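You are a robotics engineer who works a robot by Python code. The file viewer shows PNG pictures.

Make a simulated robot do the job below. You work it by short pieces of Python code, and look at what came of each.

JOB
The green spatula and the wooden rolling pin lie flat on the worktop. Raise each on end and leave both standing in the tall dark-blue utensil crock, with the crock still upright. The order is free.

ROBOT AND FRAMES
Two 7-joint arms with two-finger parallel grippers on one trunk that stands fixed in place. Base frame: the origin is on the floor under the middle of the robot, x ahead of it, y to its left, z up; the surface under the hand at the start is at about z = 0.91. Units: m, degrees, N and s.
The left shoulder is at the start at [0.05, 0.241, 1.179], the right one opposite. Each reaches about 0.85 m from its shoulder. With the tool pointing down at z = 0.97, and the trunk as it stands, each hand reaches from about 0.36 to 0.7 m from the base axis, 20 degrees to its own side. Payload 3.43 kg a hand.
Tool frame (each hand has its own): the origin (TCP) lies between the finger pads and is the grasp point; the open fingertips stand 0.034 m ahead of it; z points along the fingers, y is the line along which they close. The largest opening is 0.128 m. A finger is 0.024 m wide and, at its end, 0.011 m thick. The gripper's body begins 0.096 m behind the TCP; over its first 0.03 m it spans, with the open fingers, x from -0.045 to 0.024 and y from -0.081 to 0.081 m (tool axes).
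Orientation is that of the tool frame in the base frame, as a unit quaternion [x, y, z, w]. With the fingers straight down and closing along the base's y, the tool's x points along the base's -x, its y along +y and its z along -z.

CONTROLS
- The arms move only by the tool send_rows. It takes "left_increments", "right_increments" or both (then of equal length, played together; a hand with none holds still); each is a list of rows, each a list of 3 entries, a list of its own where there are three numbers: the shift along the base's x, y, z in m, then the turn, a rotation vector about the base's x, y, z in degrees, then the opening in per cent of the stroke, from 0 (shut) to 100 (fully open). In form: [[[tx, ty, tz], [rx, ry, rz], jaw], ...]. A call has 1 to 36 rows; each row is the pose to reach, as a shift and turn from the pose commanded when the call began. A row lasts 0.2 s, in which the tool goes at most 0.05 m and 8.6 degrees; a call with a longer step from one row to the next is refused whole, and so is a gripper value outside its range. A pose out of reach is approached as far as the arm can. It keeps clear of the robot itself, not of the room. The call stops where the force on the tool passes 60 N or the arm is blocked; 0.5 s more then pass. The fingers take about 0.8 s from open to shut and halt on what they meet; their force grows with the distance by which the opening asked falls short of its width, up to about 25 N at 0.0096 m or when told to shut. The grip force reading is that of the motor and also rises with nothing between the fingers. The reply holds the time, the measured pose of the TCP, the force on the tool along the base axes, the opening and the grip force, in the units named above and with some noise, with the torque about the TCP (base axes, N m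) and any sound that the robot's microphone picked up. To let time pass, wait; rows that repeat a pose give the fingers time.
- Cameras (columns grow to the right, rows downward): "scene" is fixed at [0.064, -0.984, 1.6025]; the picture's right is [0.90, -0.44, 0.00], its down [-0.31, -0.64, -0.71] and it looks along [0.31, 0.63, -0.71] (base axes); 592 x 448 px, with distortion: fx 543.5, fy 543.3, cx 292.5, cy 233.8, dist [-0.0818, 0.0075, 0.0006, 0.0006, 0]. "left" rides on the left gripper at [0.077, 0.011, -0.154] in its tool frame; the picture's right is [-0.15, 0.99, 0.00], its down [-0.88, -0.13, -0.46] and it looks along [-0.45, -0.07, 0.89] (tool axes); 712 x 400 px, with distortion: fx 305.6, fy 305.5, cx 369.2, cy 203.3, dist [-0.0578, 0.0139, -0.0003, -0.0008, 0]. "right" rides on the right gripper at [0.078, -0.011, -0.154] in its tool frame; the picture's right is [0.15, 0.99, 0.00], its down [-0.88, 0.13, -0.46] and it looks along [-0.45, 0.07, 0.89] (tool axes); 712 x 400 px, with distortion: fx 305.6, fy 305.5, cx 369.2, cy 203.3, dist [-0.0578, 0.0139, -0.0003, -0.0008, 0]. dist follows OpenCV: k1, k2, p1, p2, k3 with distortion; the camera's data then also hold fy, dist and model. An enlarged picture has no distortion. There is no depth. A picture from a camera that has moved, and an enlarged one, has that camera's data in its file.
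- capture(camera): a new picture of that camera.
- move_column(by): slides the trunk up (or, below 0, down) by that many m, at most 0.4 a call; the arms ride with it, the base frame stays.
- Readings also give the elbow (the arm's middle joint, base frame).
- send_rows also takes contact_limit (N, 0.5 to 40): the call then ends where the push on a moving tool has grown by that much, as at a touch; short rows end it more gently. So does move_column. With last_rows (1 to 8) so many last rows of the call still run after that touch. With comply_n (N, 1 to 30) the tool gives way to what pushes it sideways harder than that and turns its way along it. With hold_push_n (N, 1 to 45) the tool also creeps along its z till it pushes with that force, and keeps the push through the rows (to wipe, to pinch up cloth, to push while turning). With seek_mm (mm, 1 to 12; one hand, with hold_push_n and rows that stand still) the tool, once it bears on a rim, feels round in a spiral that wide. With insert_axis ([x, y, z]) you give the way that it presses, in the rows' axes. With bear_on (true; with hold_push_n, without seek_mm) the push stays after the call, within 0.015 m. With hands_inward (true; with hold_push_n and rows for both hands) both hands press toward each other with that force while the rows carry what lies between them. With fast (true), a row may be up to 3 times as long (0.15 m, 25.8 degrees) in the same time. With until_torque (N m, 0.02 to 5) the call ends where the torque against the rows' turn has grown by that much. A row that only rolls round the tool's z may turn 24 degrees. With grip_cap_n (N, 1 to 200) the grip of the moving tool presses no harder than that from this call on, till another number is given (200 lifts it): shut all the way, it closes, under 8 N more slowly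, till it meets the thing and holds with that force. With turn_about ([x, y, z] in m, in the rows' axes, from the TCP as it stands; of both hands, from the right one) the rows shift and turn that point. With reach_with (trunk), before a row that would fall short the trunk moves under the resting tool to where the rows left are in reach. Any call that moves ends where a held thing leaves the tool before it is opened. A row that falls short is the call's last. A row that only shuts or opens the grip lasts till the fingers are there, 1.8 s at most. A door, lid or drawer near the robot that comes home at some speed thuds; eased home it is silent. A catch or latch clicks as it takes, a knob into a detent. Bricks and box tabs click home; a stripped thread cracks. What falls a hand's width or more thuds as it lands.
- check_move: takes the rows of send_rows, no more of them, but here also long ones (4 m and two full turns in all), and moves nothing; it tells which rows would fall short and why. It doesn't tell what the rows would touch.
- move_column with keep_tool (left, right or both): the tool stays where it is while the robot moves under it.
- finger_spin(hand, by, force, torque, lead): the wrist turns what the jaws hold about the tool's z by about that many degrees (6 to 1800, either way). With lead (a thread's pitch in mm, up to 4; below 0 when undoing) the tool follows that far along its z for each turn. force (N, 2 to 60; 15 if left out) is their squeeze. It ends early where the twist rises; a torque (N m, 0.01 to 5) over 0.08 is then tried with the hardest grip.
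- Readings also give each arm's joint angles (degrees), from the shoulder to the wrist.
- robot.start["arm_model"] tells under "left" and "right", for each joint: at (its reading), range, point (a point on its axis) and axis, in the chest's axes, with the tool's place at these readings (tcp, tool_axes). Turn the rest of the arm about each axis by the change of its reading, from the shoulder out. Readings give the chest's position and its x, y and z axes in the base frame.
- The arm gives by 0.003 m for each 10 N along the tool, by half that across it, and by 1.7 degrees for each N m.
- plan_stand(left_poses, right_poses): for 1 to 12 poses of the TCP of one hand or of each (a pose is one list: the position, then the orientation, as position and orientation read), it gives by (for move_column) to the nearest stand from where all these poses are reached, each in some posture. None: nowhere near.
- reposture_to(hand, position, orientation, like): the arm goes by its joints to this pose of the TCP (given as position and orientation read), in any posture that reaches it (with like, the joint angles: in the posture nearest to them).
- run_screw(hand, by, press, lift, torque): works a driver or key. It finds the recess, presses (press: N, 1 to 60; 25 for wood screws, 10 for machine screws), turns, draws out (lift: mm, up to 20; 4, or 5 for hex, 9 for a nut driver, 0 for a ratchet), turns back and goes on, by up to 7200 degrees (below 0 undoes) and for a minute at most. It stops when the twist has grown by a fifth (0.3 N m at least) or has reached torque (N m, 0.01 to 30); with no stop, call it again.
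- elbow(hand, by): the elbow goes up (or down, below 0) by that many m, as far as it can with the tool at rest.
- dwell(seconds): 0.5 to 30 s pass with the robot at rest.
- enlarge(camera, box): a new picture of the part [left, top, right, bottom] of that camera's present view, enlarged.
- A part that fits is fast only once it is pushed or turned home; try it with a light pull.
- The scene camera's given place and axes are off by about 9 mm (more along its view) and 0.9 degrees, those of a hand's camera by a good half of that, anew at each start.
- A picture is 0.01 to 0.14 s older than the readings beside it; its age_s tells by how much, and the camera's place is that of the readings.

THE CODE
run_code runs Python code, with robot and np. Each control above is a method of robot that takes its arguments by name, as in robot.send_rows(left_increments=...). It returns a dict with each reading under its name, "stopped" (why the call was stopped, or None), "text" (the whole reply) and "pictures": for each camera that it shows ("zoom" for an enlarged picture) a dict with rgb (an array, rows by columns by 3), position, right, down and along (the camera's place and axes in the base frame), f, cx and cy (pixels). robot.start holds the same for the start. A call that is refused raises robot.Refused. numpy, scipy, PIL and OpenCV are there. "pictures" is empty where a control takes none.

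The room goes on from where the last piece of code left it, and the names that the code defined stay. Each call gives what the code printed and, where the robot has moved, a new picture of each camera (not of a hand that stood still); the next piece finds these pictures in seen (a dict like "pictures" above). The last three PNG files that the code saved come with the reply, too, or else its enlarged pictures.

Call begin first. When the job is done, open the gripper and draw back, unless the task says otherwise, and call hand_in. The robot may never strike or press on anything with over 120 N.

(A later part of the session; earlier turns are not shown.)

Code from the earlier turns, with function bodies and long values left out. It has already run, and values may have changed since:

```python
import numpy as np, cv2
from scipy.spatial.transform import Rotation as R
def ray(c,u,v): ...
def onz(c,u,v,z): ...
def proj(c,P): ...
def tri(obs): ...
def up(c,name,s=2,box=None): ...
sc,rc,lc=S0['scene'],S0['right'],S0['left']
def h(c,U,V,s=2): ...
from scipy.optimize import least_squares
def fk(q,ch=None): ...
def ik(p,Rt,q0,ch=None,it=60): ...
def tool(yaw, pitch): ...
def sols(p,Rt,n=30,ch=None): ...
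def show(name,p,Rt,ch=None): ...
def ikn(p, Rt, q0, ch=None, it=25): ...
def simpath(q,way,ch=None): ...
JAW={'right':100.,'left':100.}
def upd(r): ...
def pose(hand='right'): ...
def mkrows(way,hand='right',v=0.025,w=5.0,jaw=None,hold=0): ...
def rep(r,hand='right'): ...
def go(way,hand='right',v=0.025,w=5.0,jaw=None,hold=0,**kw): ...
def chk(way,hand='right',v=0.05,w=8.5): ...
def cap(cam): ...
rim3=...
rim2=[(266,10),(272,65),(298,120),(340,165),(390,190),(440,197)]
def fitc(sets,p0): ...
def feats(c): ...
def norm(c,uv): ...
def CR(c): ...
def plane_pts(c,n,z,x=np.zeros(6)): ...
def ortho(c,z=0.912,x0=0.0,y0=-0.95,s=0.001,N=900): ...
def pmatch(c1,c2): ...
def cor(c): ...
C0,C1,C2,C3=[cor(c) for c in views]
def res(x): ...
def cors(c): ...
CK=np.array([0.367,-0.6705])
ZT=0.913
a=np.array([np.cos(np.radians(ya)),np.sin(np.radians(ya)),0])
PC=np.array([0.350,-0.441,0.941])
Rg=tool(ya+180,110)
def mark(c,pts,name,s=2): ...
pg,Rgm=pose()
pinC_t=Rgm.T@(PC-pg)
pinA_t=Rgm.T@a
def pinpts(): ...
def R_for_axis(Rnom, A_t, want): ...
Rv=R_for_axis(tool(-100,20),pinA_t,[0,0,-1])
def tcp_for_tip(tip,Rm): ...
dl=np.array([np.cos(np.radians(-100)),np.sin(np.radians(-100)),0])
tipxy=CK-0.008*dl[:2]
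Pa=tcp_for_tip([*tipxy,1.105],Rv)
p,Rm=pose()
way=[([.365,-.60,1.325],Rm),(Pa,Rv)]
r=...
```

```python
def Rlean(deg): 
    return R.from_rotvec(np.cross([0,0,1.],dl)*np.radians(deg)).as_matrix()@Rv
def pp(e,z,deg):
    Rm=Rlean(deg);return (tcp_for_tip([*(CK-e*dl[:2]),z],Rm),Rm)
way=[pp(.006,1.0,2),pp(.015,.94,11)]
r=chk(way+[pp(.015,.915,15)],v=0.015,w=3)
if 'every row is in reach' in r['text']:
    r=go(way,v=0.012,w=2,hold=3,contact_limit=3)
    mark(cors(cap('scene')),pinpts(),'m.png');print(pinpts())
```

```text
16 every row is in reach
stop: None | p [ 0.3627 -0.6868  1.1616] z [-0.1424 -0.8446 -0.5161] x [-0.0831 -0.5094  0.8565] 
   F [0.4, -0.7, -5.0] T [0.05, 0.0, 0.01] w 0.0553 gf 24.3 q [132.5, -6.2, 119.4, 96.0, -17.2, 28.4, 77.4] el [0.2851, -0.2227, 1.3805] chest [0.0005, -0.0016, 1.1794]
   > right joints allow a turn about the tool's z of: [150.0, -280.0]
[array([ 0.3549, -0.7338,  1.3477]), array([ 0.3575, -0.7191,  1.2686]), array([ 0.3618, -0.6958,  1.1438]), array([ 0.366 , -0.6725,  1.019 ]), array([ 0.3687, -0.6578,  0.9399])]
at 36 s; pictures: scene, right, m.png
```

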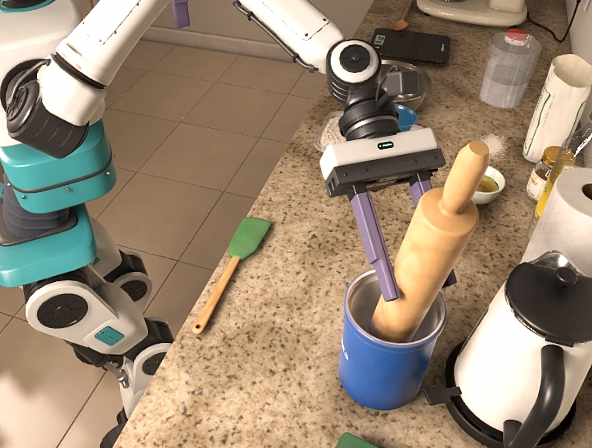

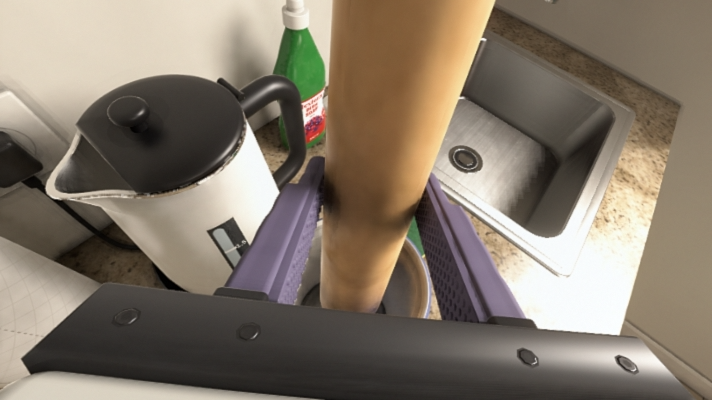

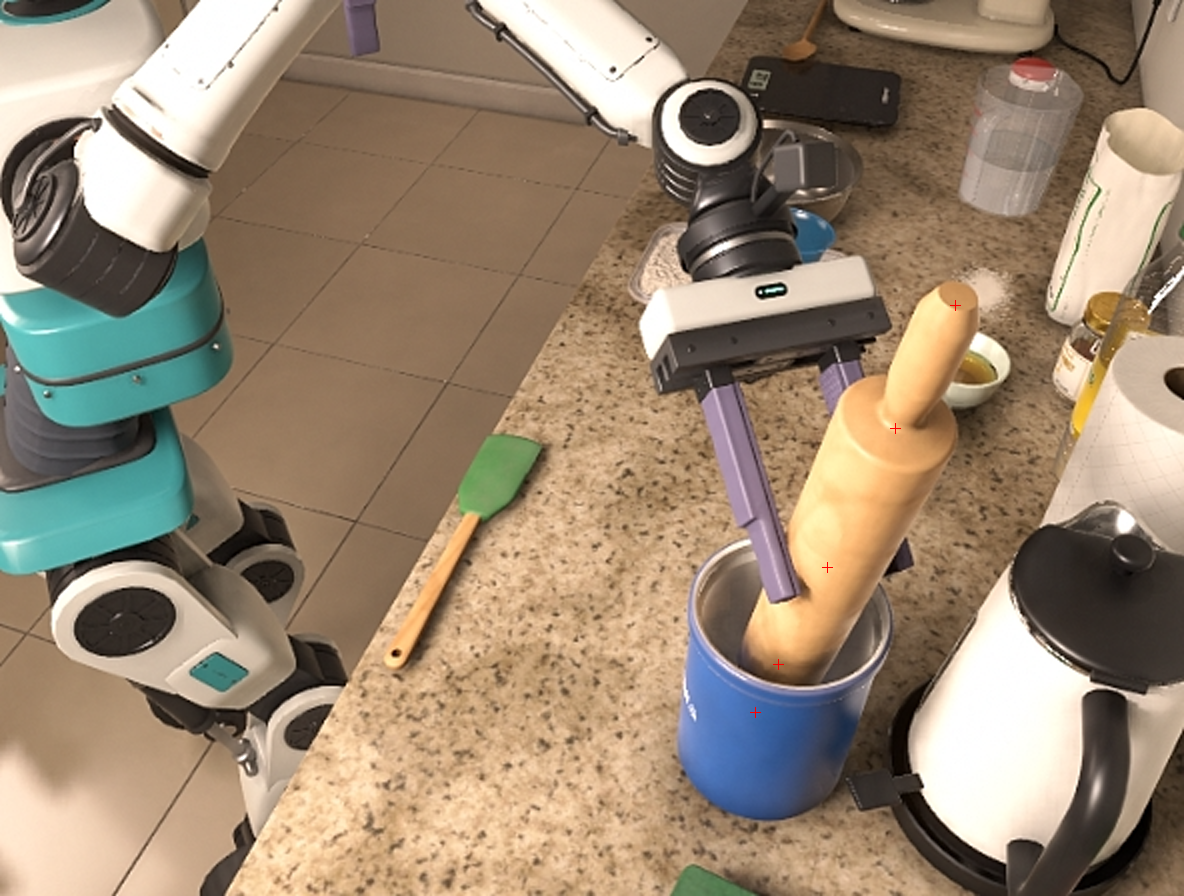

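```python
r=go([pp(.018,.937,14)],v=0.004,w=1,hold=3,contact_limit=2.5)
print(pinpts()[-1])
if r['stopped'] is None:
    r=go([pp(.018,.912,14)],v=0.0012,w=1,contact_limit=3)
    print(pinpts()[-1])
r=upd(robot.dwell(seconds=1));rep(r)
mark(cors(cap('scene')),pinpts(),'m.png');print(pinpts())
```

```text
stop: None | p [ 0.3626 -0.6943  1.1572] z [-0.1524 -0.8096 -0.5668] x [-0.0933 -0.5591  0.8238] 
   F [-0.1, 0.4, -4.1] T [0.07, 0.03, 0.0] w 0.0553 gf 24.7 q [134.5, -2.4, 120.8, 92.7, -16.6, 31.3, 74.5] el [0.2785, -0.2451, 1.3909] chest [0.0004, -0.0017, 1.1794]
   > right joints allow a turn about the tool's z of: [150.0, -280.0]
[ 0.3698 -0.652   0.9377]
stop: stopped in row 14 (right hand): the force on the tool changed by as much as was asked; the commanded pose now lies on the row's line, as far along as the tool got | p [ 0.362  -0.6933  1.1444] z [-0.1537 -0.8102 -0.5657] x [-0.0926 -0.5581  0.8246] 
   F [0.0, 0.2, -1.9] T [0.03, 0.04, 0.01] w 0.0553 gf 25.5 q [132.9, -2.7, 120.7, 93.8, -16.0, 29.6, 75.3] el [0.28, -0.2449, 1.3846] chest [0.0003, -0.0014, 1.1794]
   > right joints allow a turn about the tool's z of: [150.0, -280.0]
   > stopped in row 14 (right hand): the force on the tool changed by as much as was asked; the commanded pose now lies on the row's line, as far along as the tool got
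[ 0.3689 -0.6513  0.9249]
stop: None | p [ 0.362  -0.6934  1.1444] z [-0.1537 -0.8102 -0.5657] x [-0.0926 -0.5581  0.8246] 
   F [0.0, -1.5, -1.7] T [-0.01, 0.07, 0.0] w 0.0553 gf 24.7 q [132.9, -2.7, 120.7, 93.8, -16.0, 29.6, 75.3] el [0.28, -0.2449, 1.3846] chest [0.0003, -0.0014, 1.1794]
[array([ 0.353 , -0.7513,  1.3273]), array([ 0.3561, -0.7319,  1.2493]), array([ 0.361 , -0.7013,  1.1261]), array([ 0.3658, -0.6707,  1.0029]), array([ 0.3689, -0.6514,  0.9249])]
at 42 s; pictures: scene, right, m.png
```

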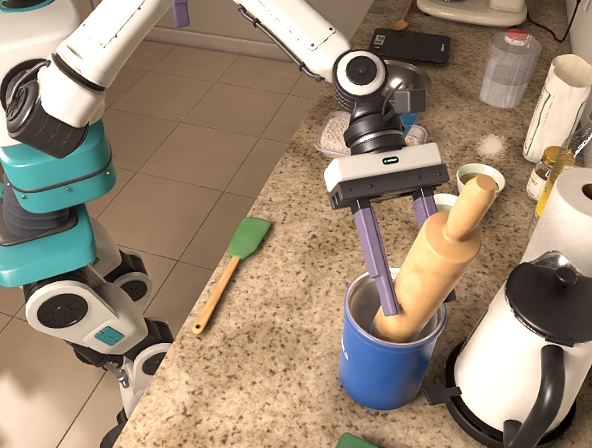

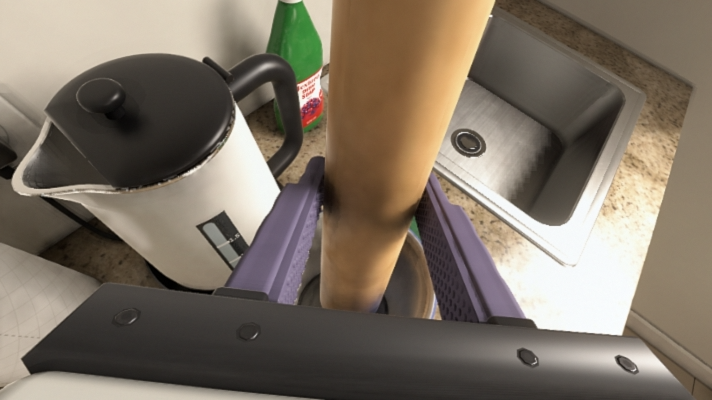

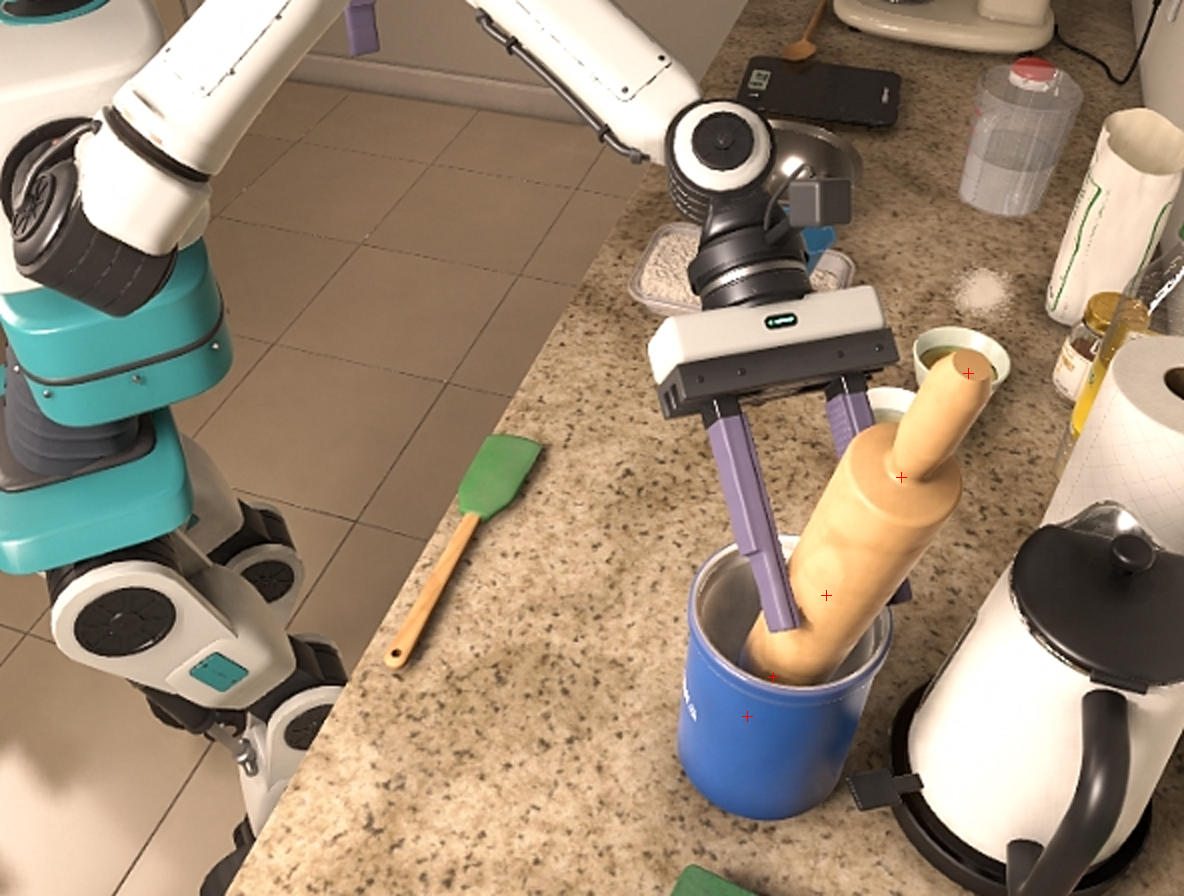

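```python
tip=pinpts()[-1]-[0,0,0.0008];p,Rm=pose()
def about(deg):
    Q=R.from_rotvec(np.cross([0,0,1.],dl)*np.radians(deg)).as_matrix();return (tcp_for_tip(tip,Q@Rm),Q@Rm)
r=go([about(2.4)],v=0.001,w=0.3,contact_limit=2,hold=3)
print(pinpts())
z=robot.enlarge(camera='scene',box=[320,230,470,420])
```

```text
stop: stopped in row 7 (right hand): the force on the tool changed by as much as was asked; the commanded pose now lies on the row's line, as far along as the tool got | p [ 0.3607 -0.6975  1.1447] z [-0.1499 -0.8008 -0.5799] x [-0.0971 -0.5718  0.8146] 
   F [-1.7, -0.5, -2.5] T [-0.06, 0.01, -0.03] w 0.0553 gf 25.2 q [133.7, -1.4, 121.0, 93.0, -15.8, 30.1, 74.2] el [0.2793, -0.2486, 1.3868] chest [0.0003, -0.0016, 1.1794]
   > right joints allow a turn about the tool's z of: [150.0, -280.0]
   > stopped in row 7 (right hand): the force on the tool changed by as much as was asked; the commanded pose now lies on the row's line, as far along as the tool got
[array([ 0.3507, -0.7584,  1.3266]), array([ 0.3542, -0.7377,  1.2489]), array([ 0.3598, -0.7051,  1.1263]), array([ 0.3654, -0.6725,  1.0036]), array([ 0.3689, -0.6518,  0.9259])]
at 44 s; pictures: scene, right, 041_zoom.png
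```

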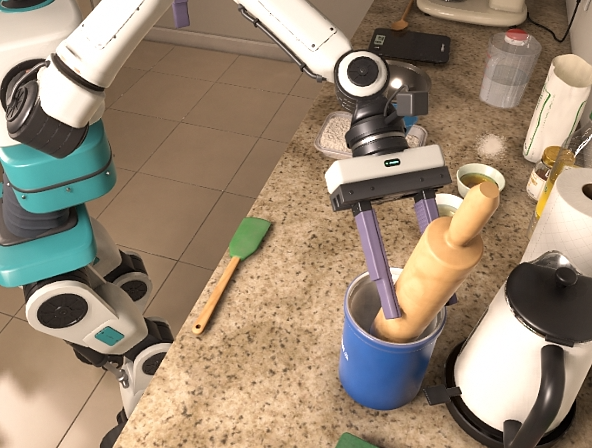

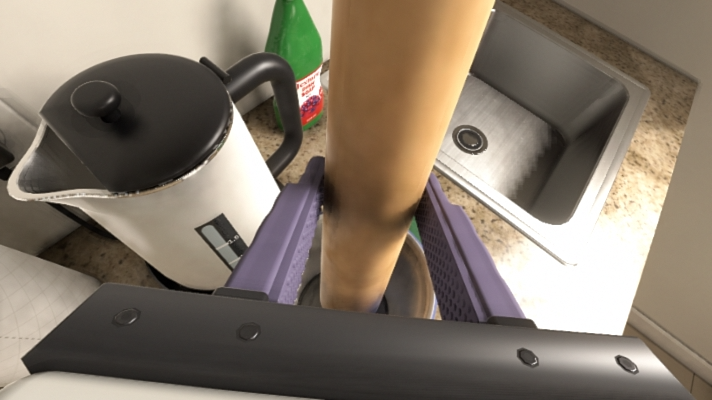

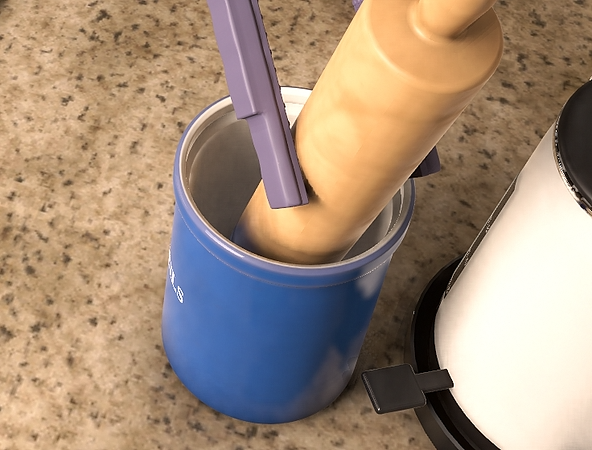

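```python
tip=pinpts()[-1];p,Rm=pose()
r=go([about(1.2)],v=0.001,w=0.3,contact_limit=2,hold=3)
print(pinpts())
r=go([(None,None)],jaw=43,hold=3)
r=go([(None,None)],jaw=47,hold=5)
z=robot.enlarge(camera='scene',box=[320,170,510,420])
```

```text
stop: stopped in row 3 (right hand): the force on the tool changed by as much as was asked; the commanded pose now lies on the row's line, as far along as the tool got | p [ 0.3611 -0.6979  1.1444] z [-0.147  -0.7968 -0.5861] x [-0.0959 -0.5782  0.8102] 
   F [-0.3, -1.0, -3.5] T [0.01, 0.09, 0.03] w 0.0553 gf 24.8 q [134.1, -1.0, 121.3, 92.6, -15.7, 30.5, 73.8] el [0.2808, -0.2531, 1.3869] chest [0.0003, -0.0015, 1.1794]
   > right joints allow a turn about the tool's z of: [150.0, -280.0]
   > stopped in row 3 (right hand): the force on the tool changed by as much as was asked; the commanded pose now lies on the row's line, as far along as the tool got
[array([ 0.3512, -0.7602,  1.3258]), array([ 0.3547, -0.739 ,  1.2483]), array([ 0.3602, -0.7054,  1.1259]), array([ 0.3658, -0.6718,  1.0035]), array([ 0.3693, -0.6505,  0.926 ])]
stop: None | p [ 0.3618 -0.6977  1.1443] z [-0.1435 -0.7938 -0.591 ] x [-0.0994 -0.5826  0.8067] 
   F [1.6, 0.5, 1.9] T [-0.05, -0.1, 0.01] w 0.0555 gf 2.4 q [134.4, -0.8, 121.4, 92.8, -15.5, 30.2, 73.5] el [0.281, -0.2551, 1.388] chest [-0.0003, 0.0009, 1.1781]
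   > right joints allow a turn about the tool's z of: [150.0, -280.0]
stop: None | p [ 0.3616 -0.6979  1.1438] z [-0.1435 -0.7938 -0.591 ] x [-0.0994 -0.5826  0.8067] 
   F [0.0, -0.3, 0.4] T [-0.01, 0.03, -0.02] w 0.0596 gf 0.1 q [134.3, -0.8, 121.4, 92.8, -15.5, 30.2, 73.5] el [0.2785, -0.2535, 1.3869] chest [-0.0004, 0.0007, 1.178]
   > right joints allow a turn about the tool's z of: [150.0, -280.0]
at 49 s; pictures: scene, right, 046_zoom.png
```

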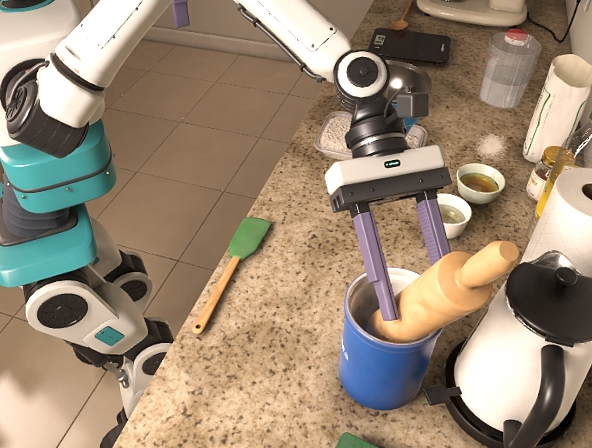

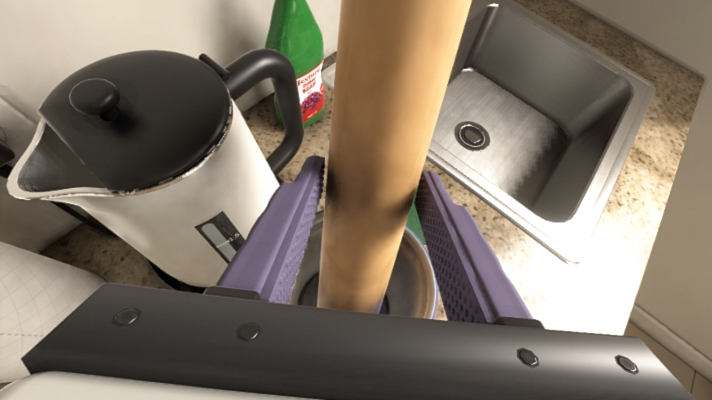

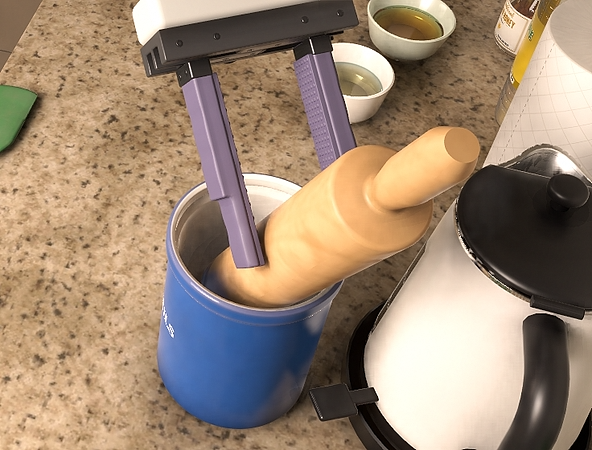

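```python
p,Rm=pose()
r=go([(None,None)],jaw=70,hold=3)
r=go([(p-0.07*Rm[:,2],Rm)],v=0.012,hold=1)
r=go([([.375,-.62,1.22],tool(-100,68))],v=0.02,w=4,jaw=100,hold=2)
W1=cor(cap('right'));W1s=cors(cap('scene'));up(W1,'w1.png');up(W1s,'w1s.png')
```

```text
stop: None | p [ 0.3617 -0.6971  1.1416] z [-0.1435 -0.7938 -0.591 ] x [-0.0994 -0.5826  0.8067] 
   F [0.4, 0.2, -0.1] T [0.02, 0.0, 0.0] w 0.0898 gf 0.0 q [134.3, -0.8, 121.4, 92.8, -15.5, 30.2, 73.5] el [0.2785, -0.2535, 1.3869] chest [-0.0004, 0.0007, 1.178]
   > right joints allow a turn about the tool's z of: [150.0, -280.0]
stop: None | p [ 0.3709 -0.6424  1.1873] z [-0.1435 -0.7938 -0.591 ] x [-0.0994 -0.5826  0.8067] 
   F [0.3, 0.3, 0.7] T [0.02, 0.01, 0.04] w 0.0898 gf 0.1 q [139.5, -9.9, 122.7, 95.7, -13.3, 37.7, 71.5] el [0.2583, -0.2026, 1.4067] chest [-0.0004, 0.0006, 1.178]
   > right joints allow a turn about the tool's z of: [150.0, -270.0]
stop: None | p [ 0.3758 -0.6211  1.2179] z [-0.0673 -0.3715 -0.926 ] x [-0.1605 -0.912   0.3776] 
   F [0.1, -0.4, 0.5] T [-0.01, -0.02, 0.01] w 0.1275 gf 0.0 q [151.2, 7.2, 125.7, 71.3, 2.4, 71.0, 49.7] el [0.2085, -0.2976, 1.4444] chest [-0.0004, 0.0007, 1.1778]
   > right joints allow a turn about the tool's z of: [150.0, -240.0]
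at 54 s; pictures: scene, right, w1.png, w1s.png
```

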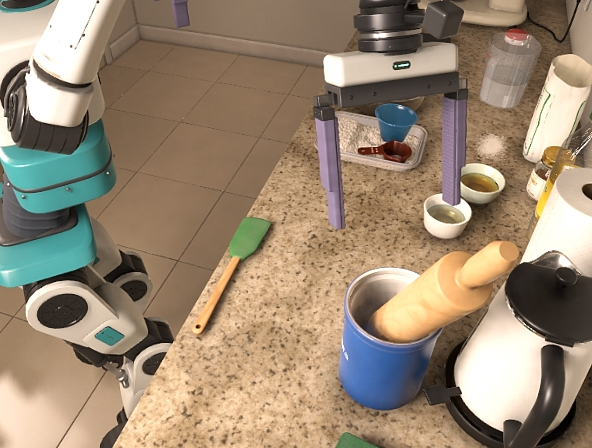

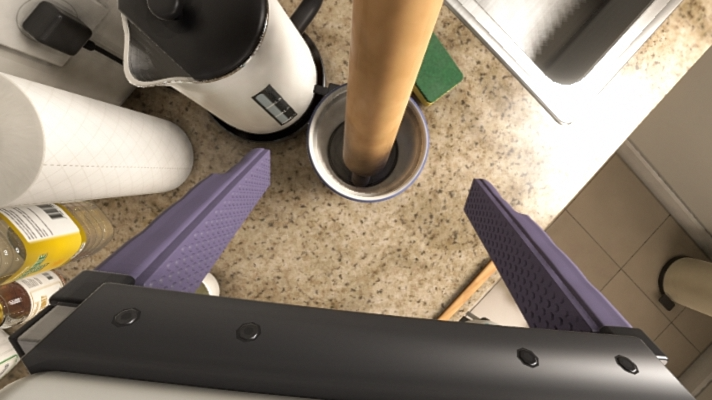

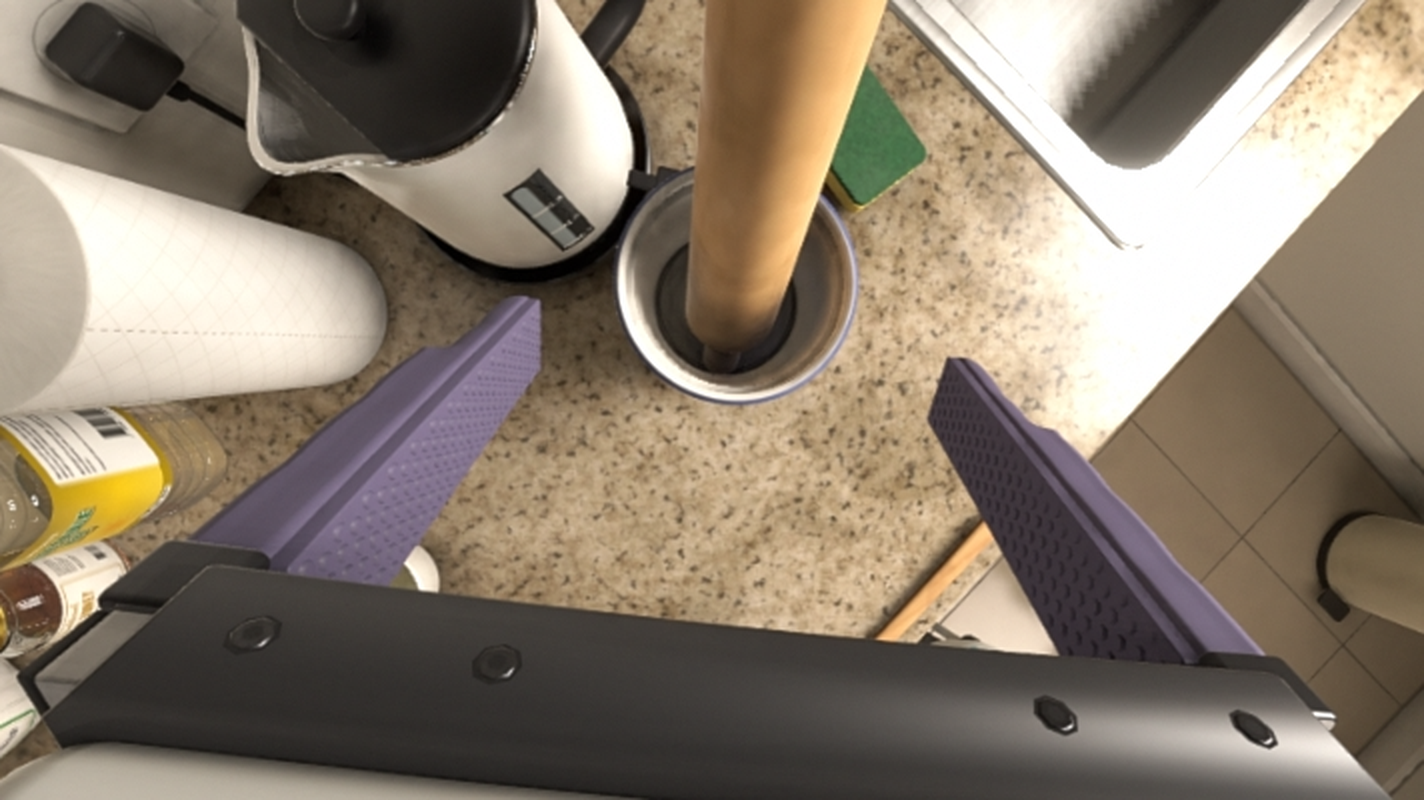

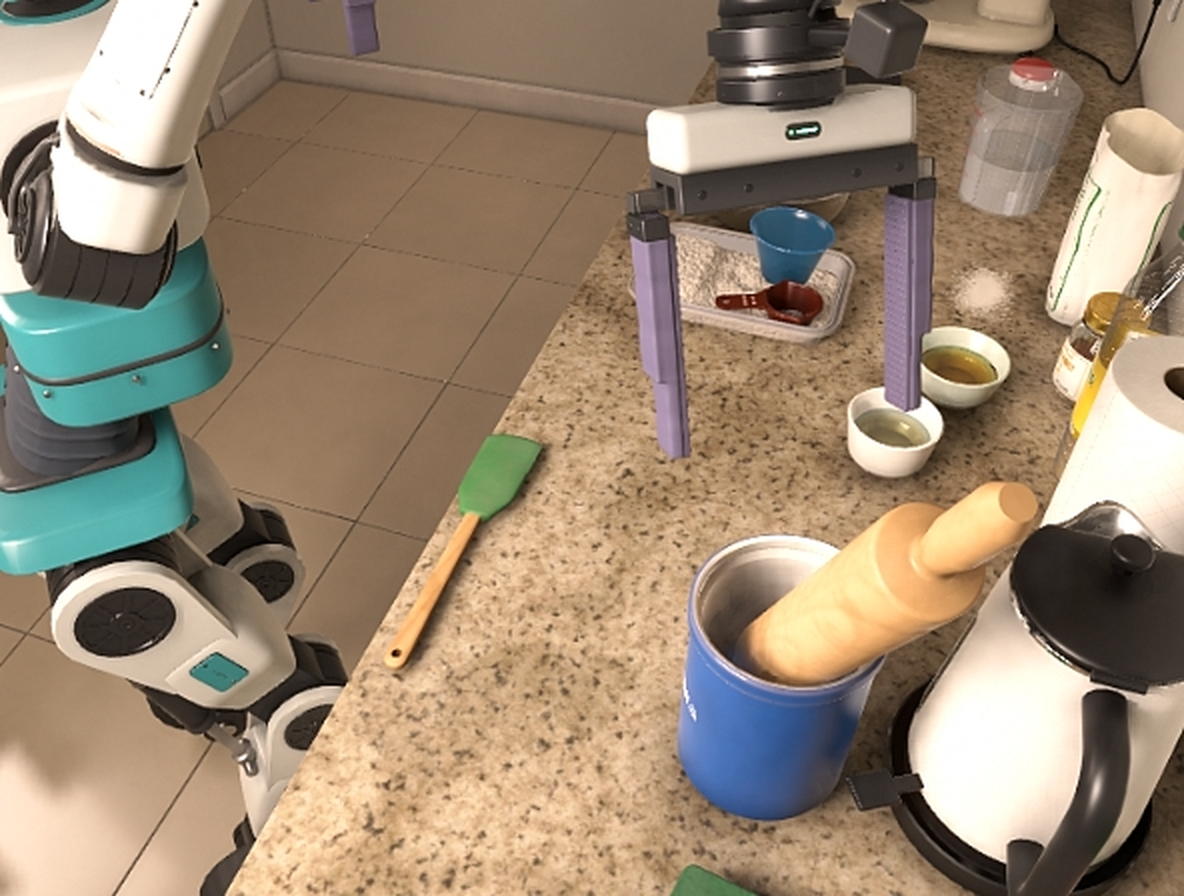

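```python
silp=[(W1,[(705,10),(697,150),(687,300),(884,10),(838,140),(788,290)]),(W1s,[(760,615),(810,573),(870,523),(850,672),(900,645),(955,620)])]
def pinres(p):
    A=np.array([p[2],p[3],1.]);A/=np.linalg.norm(A);P=np.array([p[0],p[1],.925]);out=[]
    for c,pts in silp:
        for U,V in pts:
            o,d=ray(*h(c,U,V));m=np.cross(A,d);m/=np.linalg.norm(m);out.append(abs((o-P)@m)-.0277)
    return out
f=least_squares(pinres,[.373,-.63,-.07,-.42]);print(f.x,np.round(f.fun,4))
PT0=np.array([f.x[0],f.x[1],.925]);PA=np.array([f.x[2],f.x[3],1.]);PA/=np.linalg.norm(PA);print('lean',np.degrees(np.arccos(PA[2])),'dir',np.degrees(np.arctan2(PA[1],PA[0])),'top',PT0+.415*PA)
rimw=[(614,285),(630,222),(680,175),(830,203),(859,285),(835,352),(790,392),(737,405),(675,388),(630,342)]
print(fitc([(W1,rimw),(C3,rim3),(C2,rim2)],[.36,-.675,1.07,.06]))
way=[([.33,-.50,1.16],tool(-120,85)),([.25,-.43,1.05],tool(226,90))]
r=chk(way+[([.25,-.40,0.945],tool(226,90))],v=0.025,w=5)
r=go(way,v=0.025,w=5,hold=2)
W2=cor(cap('right'));up(W2,'w2.png')
```

```text
[ 0.3744 -0.6242 -0.0812 -0.4634] [ 0.0002 -0.      0.0006 -0.0001 -0.0003  0.0008 -0.0001  0.0006  0.0011
  0.0008 -0.0001  0.001 ]
lean 25.193019520544368 dir -99.9394358840411 top [ 0.3439 -0.7982  1.3005]
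(array([ 0.3676, -0.6699,  1.0701,  0.0622]), np.float64(0.0008731644187290035))
18 every row is in reach
stop: None | p [ 0.2497 -0.43    1.0519] z [ 0.0045 -0.0003 -1.    ] x [-0.6927 -0.7212 -0.0029] 
   F [-0.8, -0.1, -0.6] T [0.0, -0.03, -0.01] w 0.1275 gf 0.0 q [154.5, -13.8, 120.3, 129.9, 36.6, 53.9, 54.4] el [0.1922, -0.1841, 1.4469] chest [-0.0005, 0.0007, 1.178]
   > right joints allow a turn about the tool's z of: [40.0, -250.0]
at 58 s; pictures: scene, right, w2.png
```

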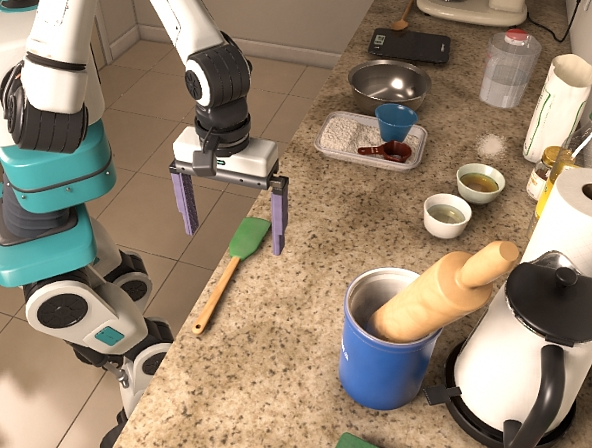

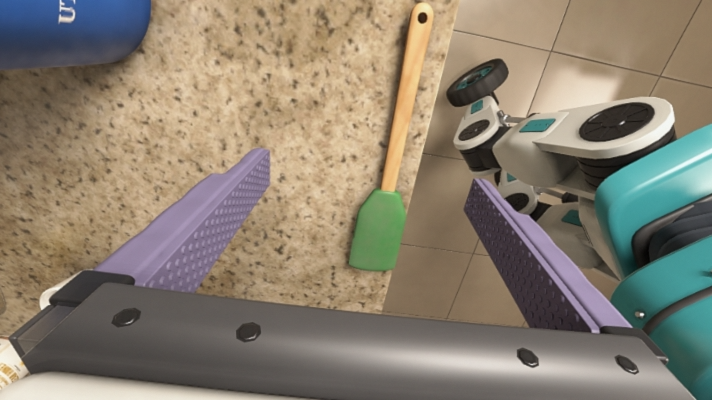

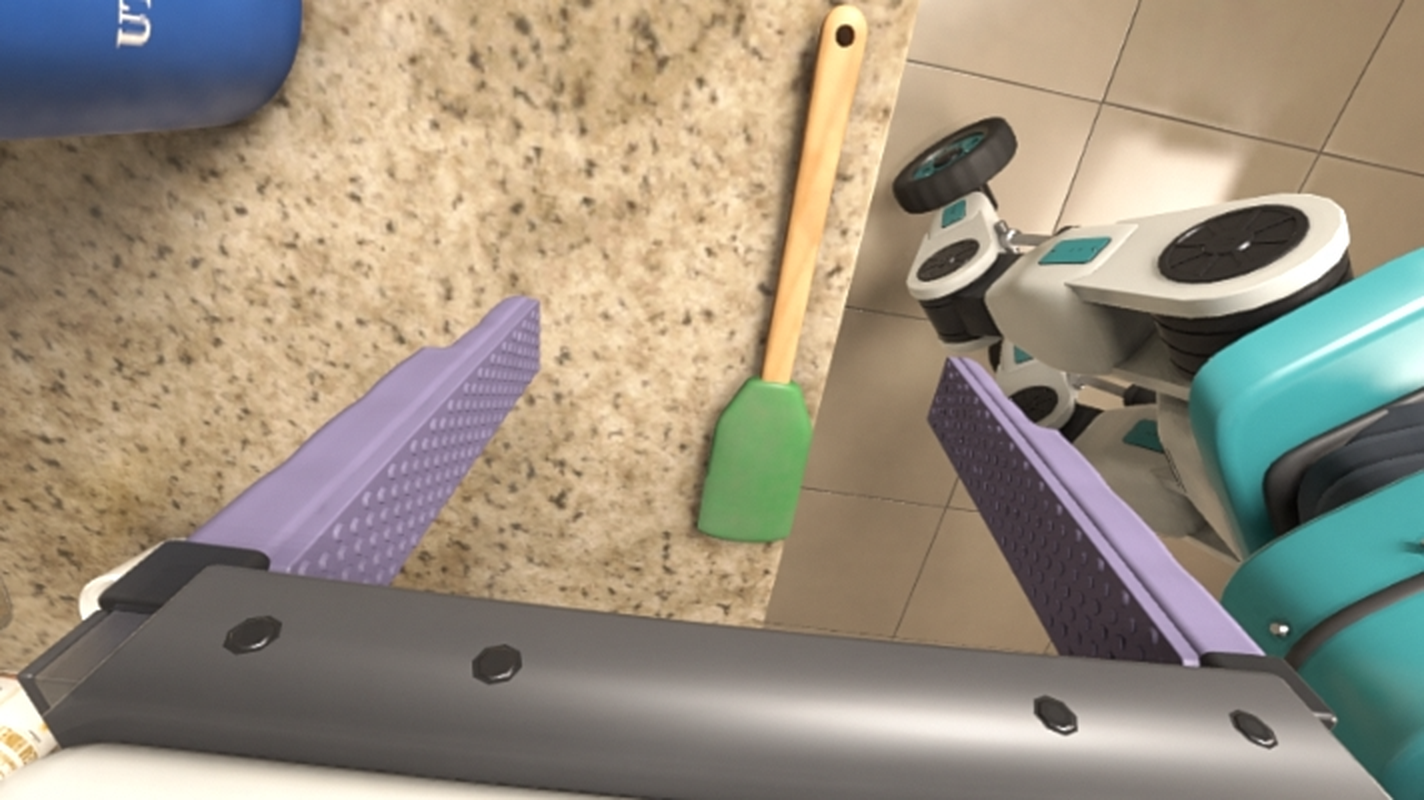

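```python
print('c1',tri([h(W2,698,528),h(C1,811,289),h(C2,780,530),h(C0,945,206)]))
print('c2',tri([h(W2,789,538),h(C1,876,307),h(C2,840,547),h(C0,1004,167)]))
print('junc',tri([h(W2,775,382),h(C1,909,171),h(C2,857,424),h(C0,906,62),h(cors(sc),472,516)]))
print('hole',tri([h(W2,845,36),h(C2,932,218),h(cors(sc),396,654)]))
for nm,(U,V) in dict(end=(848,5),hl=(820,40),hr=(865,45),ml=(790,215),mr=(826,220),jl=(762,378),jr=(791,382),bl0=(748,380),br0=(799,384),bl=(719,418),br=(812,430),tl=(698,528),tr=(789,538),tm=(742,541)).items():
    print(nm,onz(*h(W2,U,V),.919))
print('edge',onz(*h(W2,918,5),ZT),onz(*h(W2,765,622),ZT))
z=robot.enlarge(camera='scene',box=[180,205,290,345])
z2=robot.enlarge(camera='left',box=[10,40,220,175])
z3=robot.enlarge(camera='right',box=[320,160,440,280])
```

```text
c1 (array([ 0.3577, -0.3238,  0.9158]), [0.001, 0.0007, 0.0015, 0.0003])
c2 (array([ 0.3222, -0.2839,  0.9097]), [0.0029, 0.0015, 0.0016, 0.0027])
junc (array([ 0.2681, -0.3768,  0.9181]), [0.0016, 0.0011, 0.0004, 0.0017, 0.001])
hole (array([ 0.1606, -0.4863,  0.9225]), [0.0017, 0.0006, 0.0013])
end [ 0.1519 -0.4937  0.919 ]
hl [ 0.1675 -0.4898  0.919 ]
hr [ 0.1537 -0.4779  0.919 ]
ml [ 0.2156 -0.4397  0.919 ]
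mr [ 0.2037 -0.4284  0.919 ]
jl [ 0.2716 -0.3812  0.919 ]
jr [ 0.2609 -0.3708  0.919 ]
bl0 [ 0.2779 -0.3845  0.919 ]
br0 [ 0.2582 -0.3675  0.919 ]
bl [ 0.3028 -0.3755  0.919 ]
br [ 0.2674 -0.341   0.919 ]
tl [ 0.3558 -0.3246  0.919 ]
tr [ 0.3173 -0.2877  0.919 ]
tm [ 0.3408 -0.302   0.919 ]
edge [ 0.1276 -0.4776  0.913 ] [ 0.371  -0.2341  0.913 ]
at 58 s; pictures: 058_zoom.png, 059_zoom.png, 060_zoom.png
```

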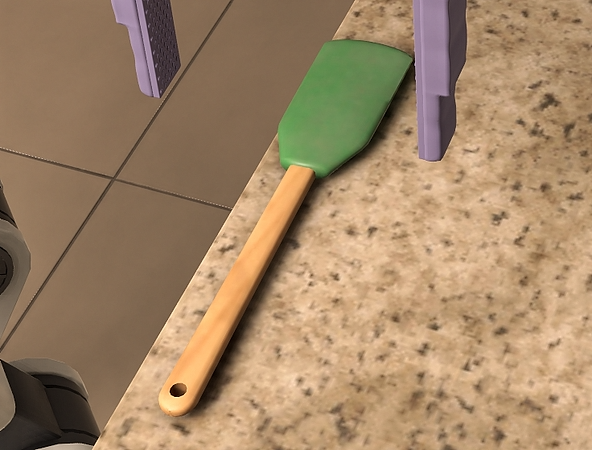

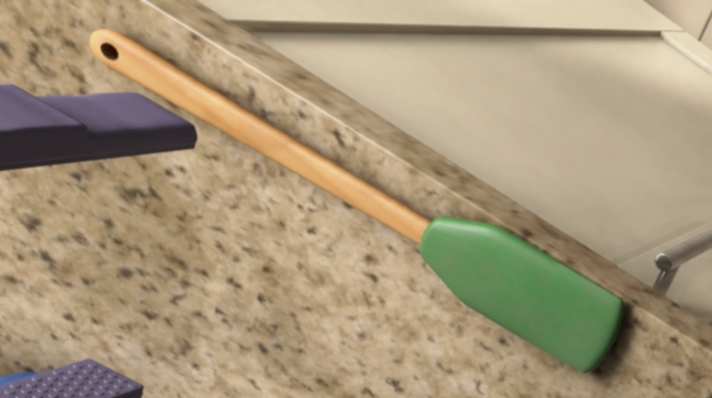

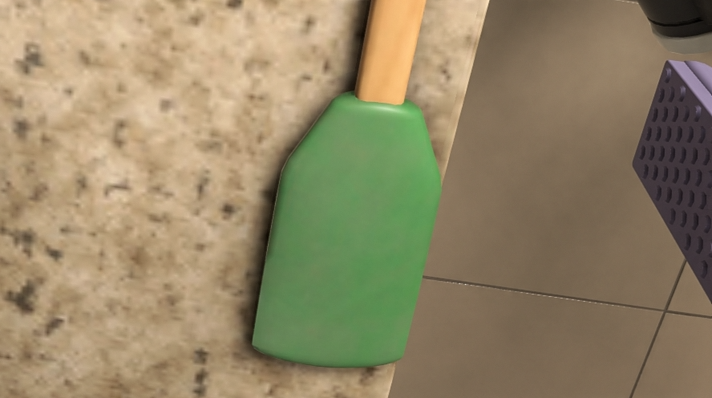

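```python
SE=np.array([.152,-.4937,.919]);SJ=np.array([.2665,-.376,.919]);b=(SJ-SE)/np.linalg.norm(SJ-SE);yb=np.degrees(np.arctan2(b[1],b[0]));print(yb)
def sgrasp(th,s=0.157,zc=ZT+0.001):
    Rm=tool(yb,90+th);corner=SE+b*s;corner[2]=zc
    return corner-Rm@np.array([0.012,0,0.034]),Rm
def rowsfor(way,hand='right'):
    p0,R0_=pose(hand)
    return [[(np.array(p)-p0).tolist(),np.degrees(R.from_matrix(Rm@R0_.T).as_rotvec()).tolist(),JAW[hand]] for p,Rm in way]
for th in (8,15,20):
    Ps,Rs=sgrasp(th);print(th,Ps)
    way=[([.27,-.43,1.02],tool(286,90)),([.27,-.42,1.0],tool(346,90)),([.27,-.41,1.0],tool(yb,92)),(Ps+[0,0,.04],Rs),(Ps,Rs)]
    r=chk(way)
for yw in(-10,-25,-40):
    for z in(1.09,1.25):
        show('crock %d %.2f'%(yw,z),[0.30,-0.655,z],tool(yw,15))
```

```text
45.789555937037115
8 [ 0.2565 -0.3863  0.9493]
26 every row is in reach
15 [ 0.2595 -0.3832  0.9499]
27 every row is in reach
20 [ 0.2617 -0.3809  0.9501]
28 right hand would fall short: row 27, 28 (row 27: the arm would meet the robot's body; short by 0.005 m and 3.0 degrees; another posture of the arm reaches the last pose; with reach_with the robot looks for a place from which the rows are in reach)
crock -10 1.09
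    [  27.   30.   88.  111. -127.  113.  -47.] elbow [ 0.17 -0.41  0.95]
    [-46.  35.  83. 111.  97. -53. 149.] elbow [-0.12 -0.44  1.01]
    [-63.  37.  83. 111. -71.  39. -36.] elbow [-0.16 -0.44  1.07]
    [-66.  37.  83. 111. -68.  36. -37.] elbow [-0.16 -0.44  1.08]
    [  72.  140.  -94.  111.   16.   19. -104.] elbow [-0.16 -0.46  1.25]
    [ 118.   34.   97.  111.  129.  115. -133.] elbow [ 0.27 -0.43  1.29]
    [ 170.   39.   95.  111.   98.   76. -150.] elbow [ 0.09 -0.45  1.4 ]
crock -10 1.25
    [  33.   54.   73.  106. -121.  115.  -23.] elbow [ 0.15 -0.5   1.04]
    [-55.  54. 107. 106.  98. -66. 167.] elbow [-0.09 -0.5   1.09]
    [-59.  53. 109. 106. -80.  63. -14.] elbow [-0.1 -0.5  1.1]
    [-66.  51. 111. 106. -76.  59. -15.] elbow [-0.12 -0.49  1.11]
    [-66.  51. 111. 106. -76.  59. -15.] elbow [-0.12 -0.49  1.11]
    [ 93. 135. -65. 106. -60.  45. -22.] elbow [-0.15 -0.47  1.18]
    [ 131.   23.   75.  106.  -59. -115.   68.] elbow [ 0.26 -0.38  1.37]
    [ 135.   23.   76.  106.  -62. -112.   66.] elbow [ 0.25 -0.38  1.38]
    [ 170.   18.   90.  106.   91.   79. -122.] elbow [ 0.1  -0.36  1.46]
crock -25 1.09
    [  31.   22.   85.  124. -141.  106.  -44.] elbow [ 0.2  -0.37  0.94]
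    [-35.  30.  80. 124.  67. -56. 172.] elbow [-0.09 -0.41  0.97]
    [  47.   21.   88.  124.   27. -115.  122.] elbow [ 0.26 -0.37  0.99]
    [ -66.   35.   81.  124. -110.   30.    7.] elbow [-0.17 -0.43  1.08]
    [ -66.   35.   81.  124. -110.   30.    7.] elbow [-0.17 -0.43  1.08]
    [ 102.  144.  -97.  124. -113.   21.   15.] elbow [-0.18 -0.44  1.13]
    [ 56. 141. -90. 124. 116.  17. 167.] elbow [-0.14 -0.45  1.31]
    [ 122.   26.   99.  124.  137.  103. -132.] elbow [ 0.28 -0.39  1.32]
    [ 52. 141. -89. 124. 113.  21. 172.] elbow [-0.13 -0.45  1.32]
    [ 52. 141. -89. 124. 113.  21. 172.] elbow [-0.13 -0.45  1.32]
    [ -5. 146. -81. 124. -64. -65.  20.] elbow [ 0.08 -0.43  1.42]
crock -25 1.25
    [  38.   48.   67.  118. -138.  115.  -19.] elbow [ 0.18 -0.48  1.03]
    [-66.  50. 111. 118. -99.  58.  11.] elbow [-0.12 -0.49  1.11]
    [-66.  50. 111. 118. -99.  58.  11.] elbow [-0.12 -0.49  1.11]
    [-66.  50. 111. 118. -99.  58.  11.] elbow [-0.12 -0.49  1.11]
    [ -66.   50.  111.  118.   81.  -58. -169.] elbow [-0.12 -0.49  1.11]
    [ 68. 146. -62. 118. -73.  19.   7.] elbow [-0.18 -0.43  1.28]
    [ 113.   18.   69.  118.  -42. -115.   84.] elbow [ 0.31 -0.35  1.3 ]
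    [113.  18.  69. 118. 138. 115. -96.] elbow [ 0.31 -0.35  1.3 ]
    [ 138.   11.   79.  118.  119.   95. -113.] elbow [ 0.25 -0.32  1.4 ]
    [139.  11.  79. 118. -61. -94.  67.] elbow [ 0.25 -0.32  1.41]
    [ 170.    9.   94.  118.  102.   64. -125.] elbow [ 0.1  -0.31  1.48]
crock -40 1.09
    [ -3.  21.  73. 133.  36. -77. 172.] elbow [ 0.04 -0.37  0.9 ]
    [ -22.   27.   72.  133.   38.  -66. -172.] elbow [-0.04 -0.4   0.93]
    [  47.   10.   83.  133.   15. -100.  126.] elbow [ 0.27 -0.31  0.97]
    [ -61.   37.   76.  133. -148.   45.   43.] elbow [-0.15 -0.44  1.06]
    [ -66.   38.   77.  133.   30.  -43. -132.] elbow [-0.16 -0.45  1.08]
    [ 110.  141. -102.  133. -152.   41.   53.] elbow [-0.16 -0.45  1.1 ]
    [ 110.   13.  102.  133.  157.   95. -118.] elbow [ 0.33 -0.33  1.28]
    [ 12. 145. -75. 133. 144.  51. 172.] elbow [ 0.01 -0.43  1.42]
crock -40 1.25
    [  32.   47.   61.  127.   28. -110.  172.] elbow [ 0.17 -0.48  1.01]
    [   6.   54.   71.  127.   41. -100. -172.] elbow [ 0.07 -0.5   1.01]
    [  36.   45.   59.  127. -155.  112.  -11.] elbow [ 0.18 -0.47  1.02]
    [ -66.   54.  109.  127. -122.   68.   35.] elbow [-0.1  -0.5   1.12]
    [ -66.   54.  109.  127.   58.  -68. -145.] elbow [-0.1  -0.5   1.12]
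    [ -66.   54.  109.  127.   58.  -68. -145.] elbow [-0.1  -0.5   1.12]
    [ 95.  13.  62. 127. 149. 108. -76.] elbow [ 0.35 -0.33  1.21]
    [  61.  147.  -56.  127. -123.   30.   66.] elbow [-0.16 -0.42  1.31]
    [144.  -1.  87. 127. -57. -70.  67.] elbow [ 0.23 -0.25  1.43]
at 58 s; pictures: scene
```

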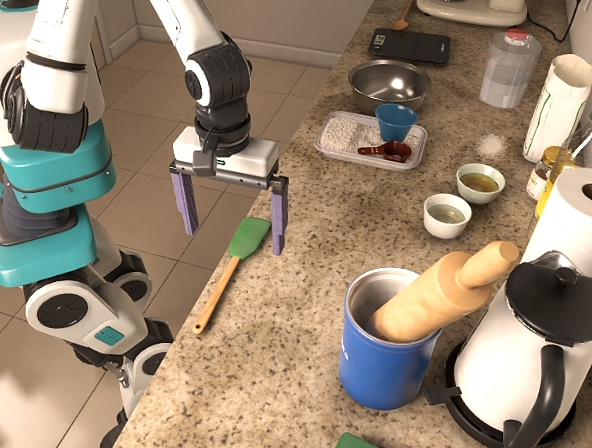

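```python
Ps,Rs=sgrasp(14)
r=go([([.27,-.42,1.02],tool(316,90)),([.27,-.41,1.0],tool(yb,92))],w=7,jaw=40,hold=1)
r=go([(Ps+[0,0,.035],Rs)],v=0.012,w=3,hold=2)
W3=cor(cap('right'))
nb=np.array([-b[1],b[0],0])
mark(W3,[SE+b*t+nb*s for t in(0,.1,.135,.157,.164) for s in(-.008,.008)],'m.png')
for yw in(-10,-25):
    r=chk([(Ps,Rs),([.27,-.42,1.03],Rs),([.27,-.50,1.15],tool(20,70)),([.27,-.60,1.26],tool(yw,14)),([.30,-.655,1.26],tool(yw,14)),([.30,-.655,1.09],tool(yw,14))],v=0.04,w=8)
```

```text
stop: None | p [ 0.2687 -0.4106  0.9996] z [-0.0214 -0.0264 -0.9994] x [ 0.6969  0.7164 -0.0339] 
   F [0.2, 0.0, -0.7] T [-0.02, 0.0, -0.01] w 0.0513 gf 0.1 q [155.2, -7.7, 134.9, 132.4, 33.6, 39.4, -113.7] el [0.1935, -0.2113, 1.4529] chest [-0.0003, 0.001, 1.1779]
   > right joints allow a turn about the tool's z of: [60.0, -90.0]
stop: None | p [ 0.2607 -0.3824  0.9849] z [-0.1716 -0.1757 -0.9694] x [ 0.6772  0.6936 -0.2456] 
   F [0.1, -0.5, -0.8] T [-0.01, 0.02, 0.01] w 0.0513 gf 0.1 q [151.0, -18.0, 145.0, 134.8, 28.0, 37.0, -96.5] el [0.2092, -0.1535, 1.4315] chest [-0.0006, 0.0006, 1.1784]
   > right joints allow a turn about the tool's z of: [0.0, -80.0]
25 every row is in reach
26 every row is in reach
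at 65 s; pictures: scene, right, m.png
```

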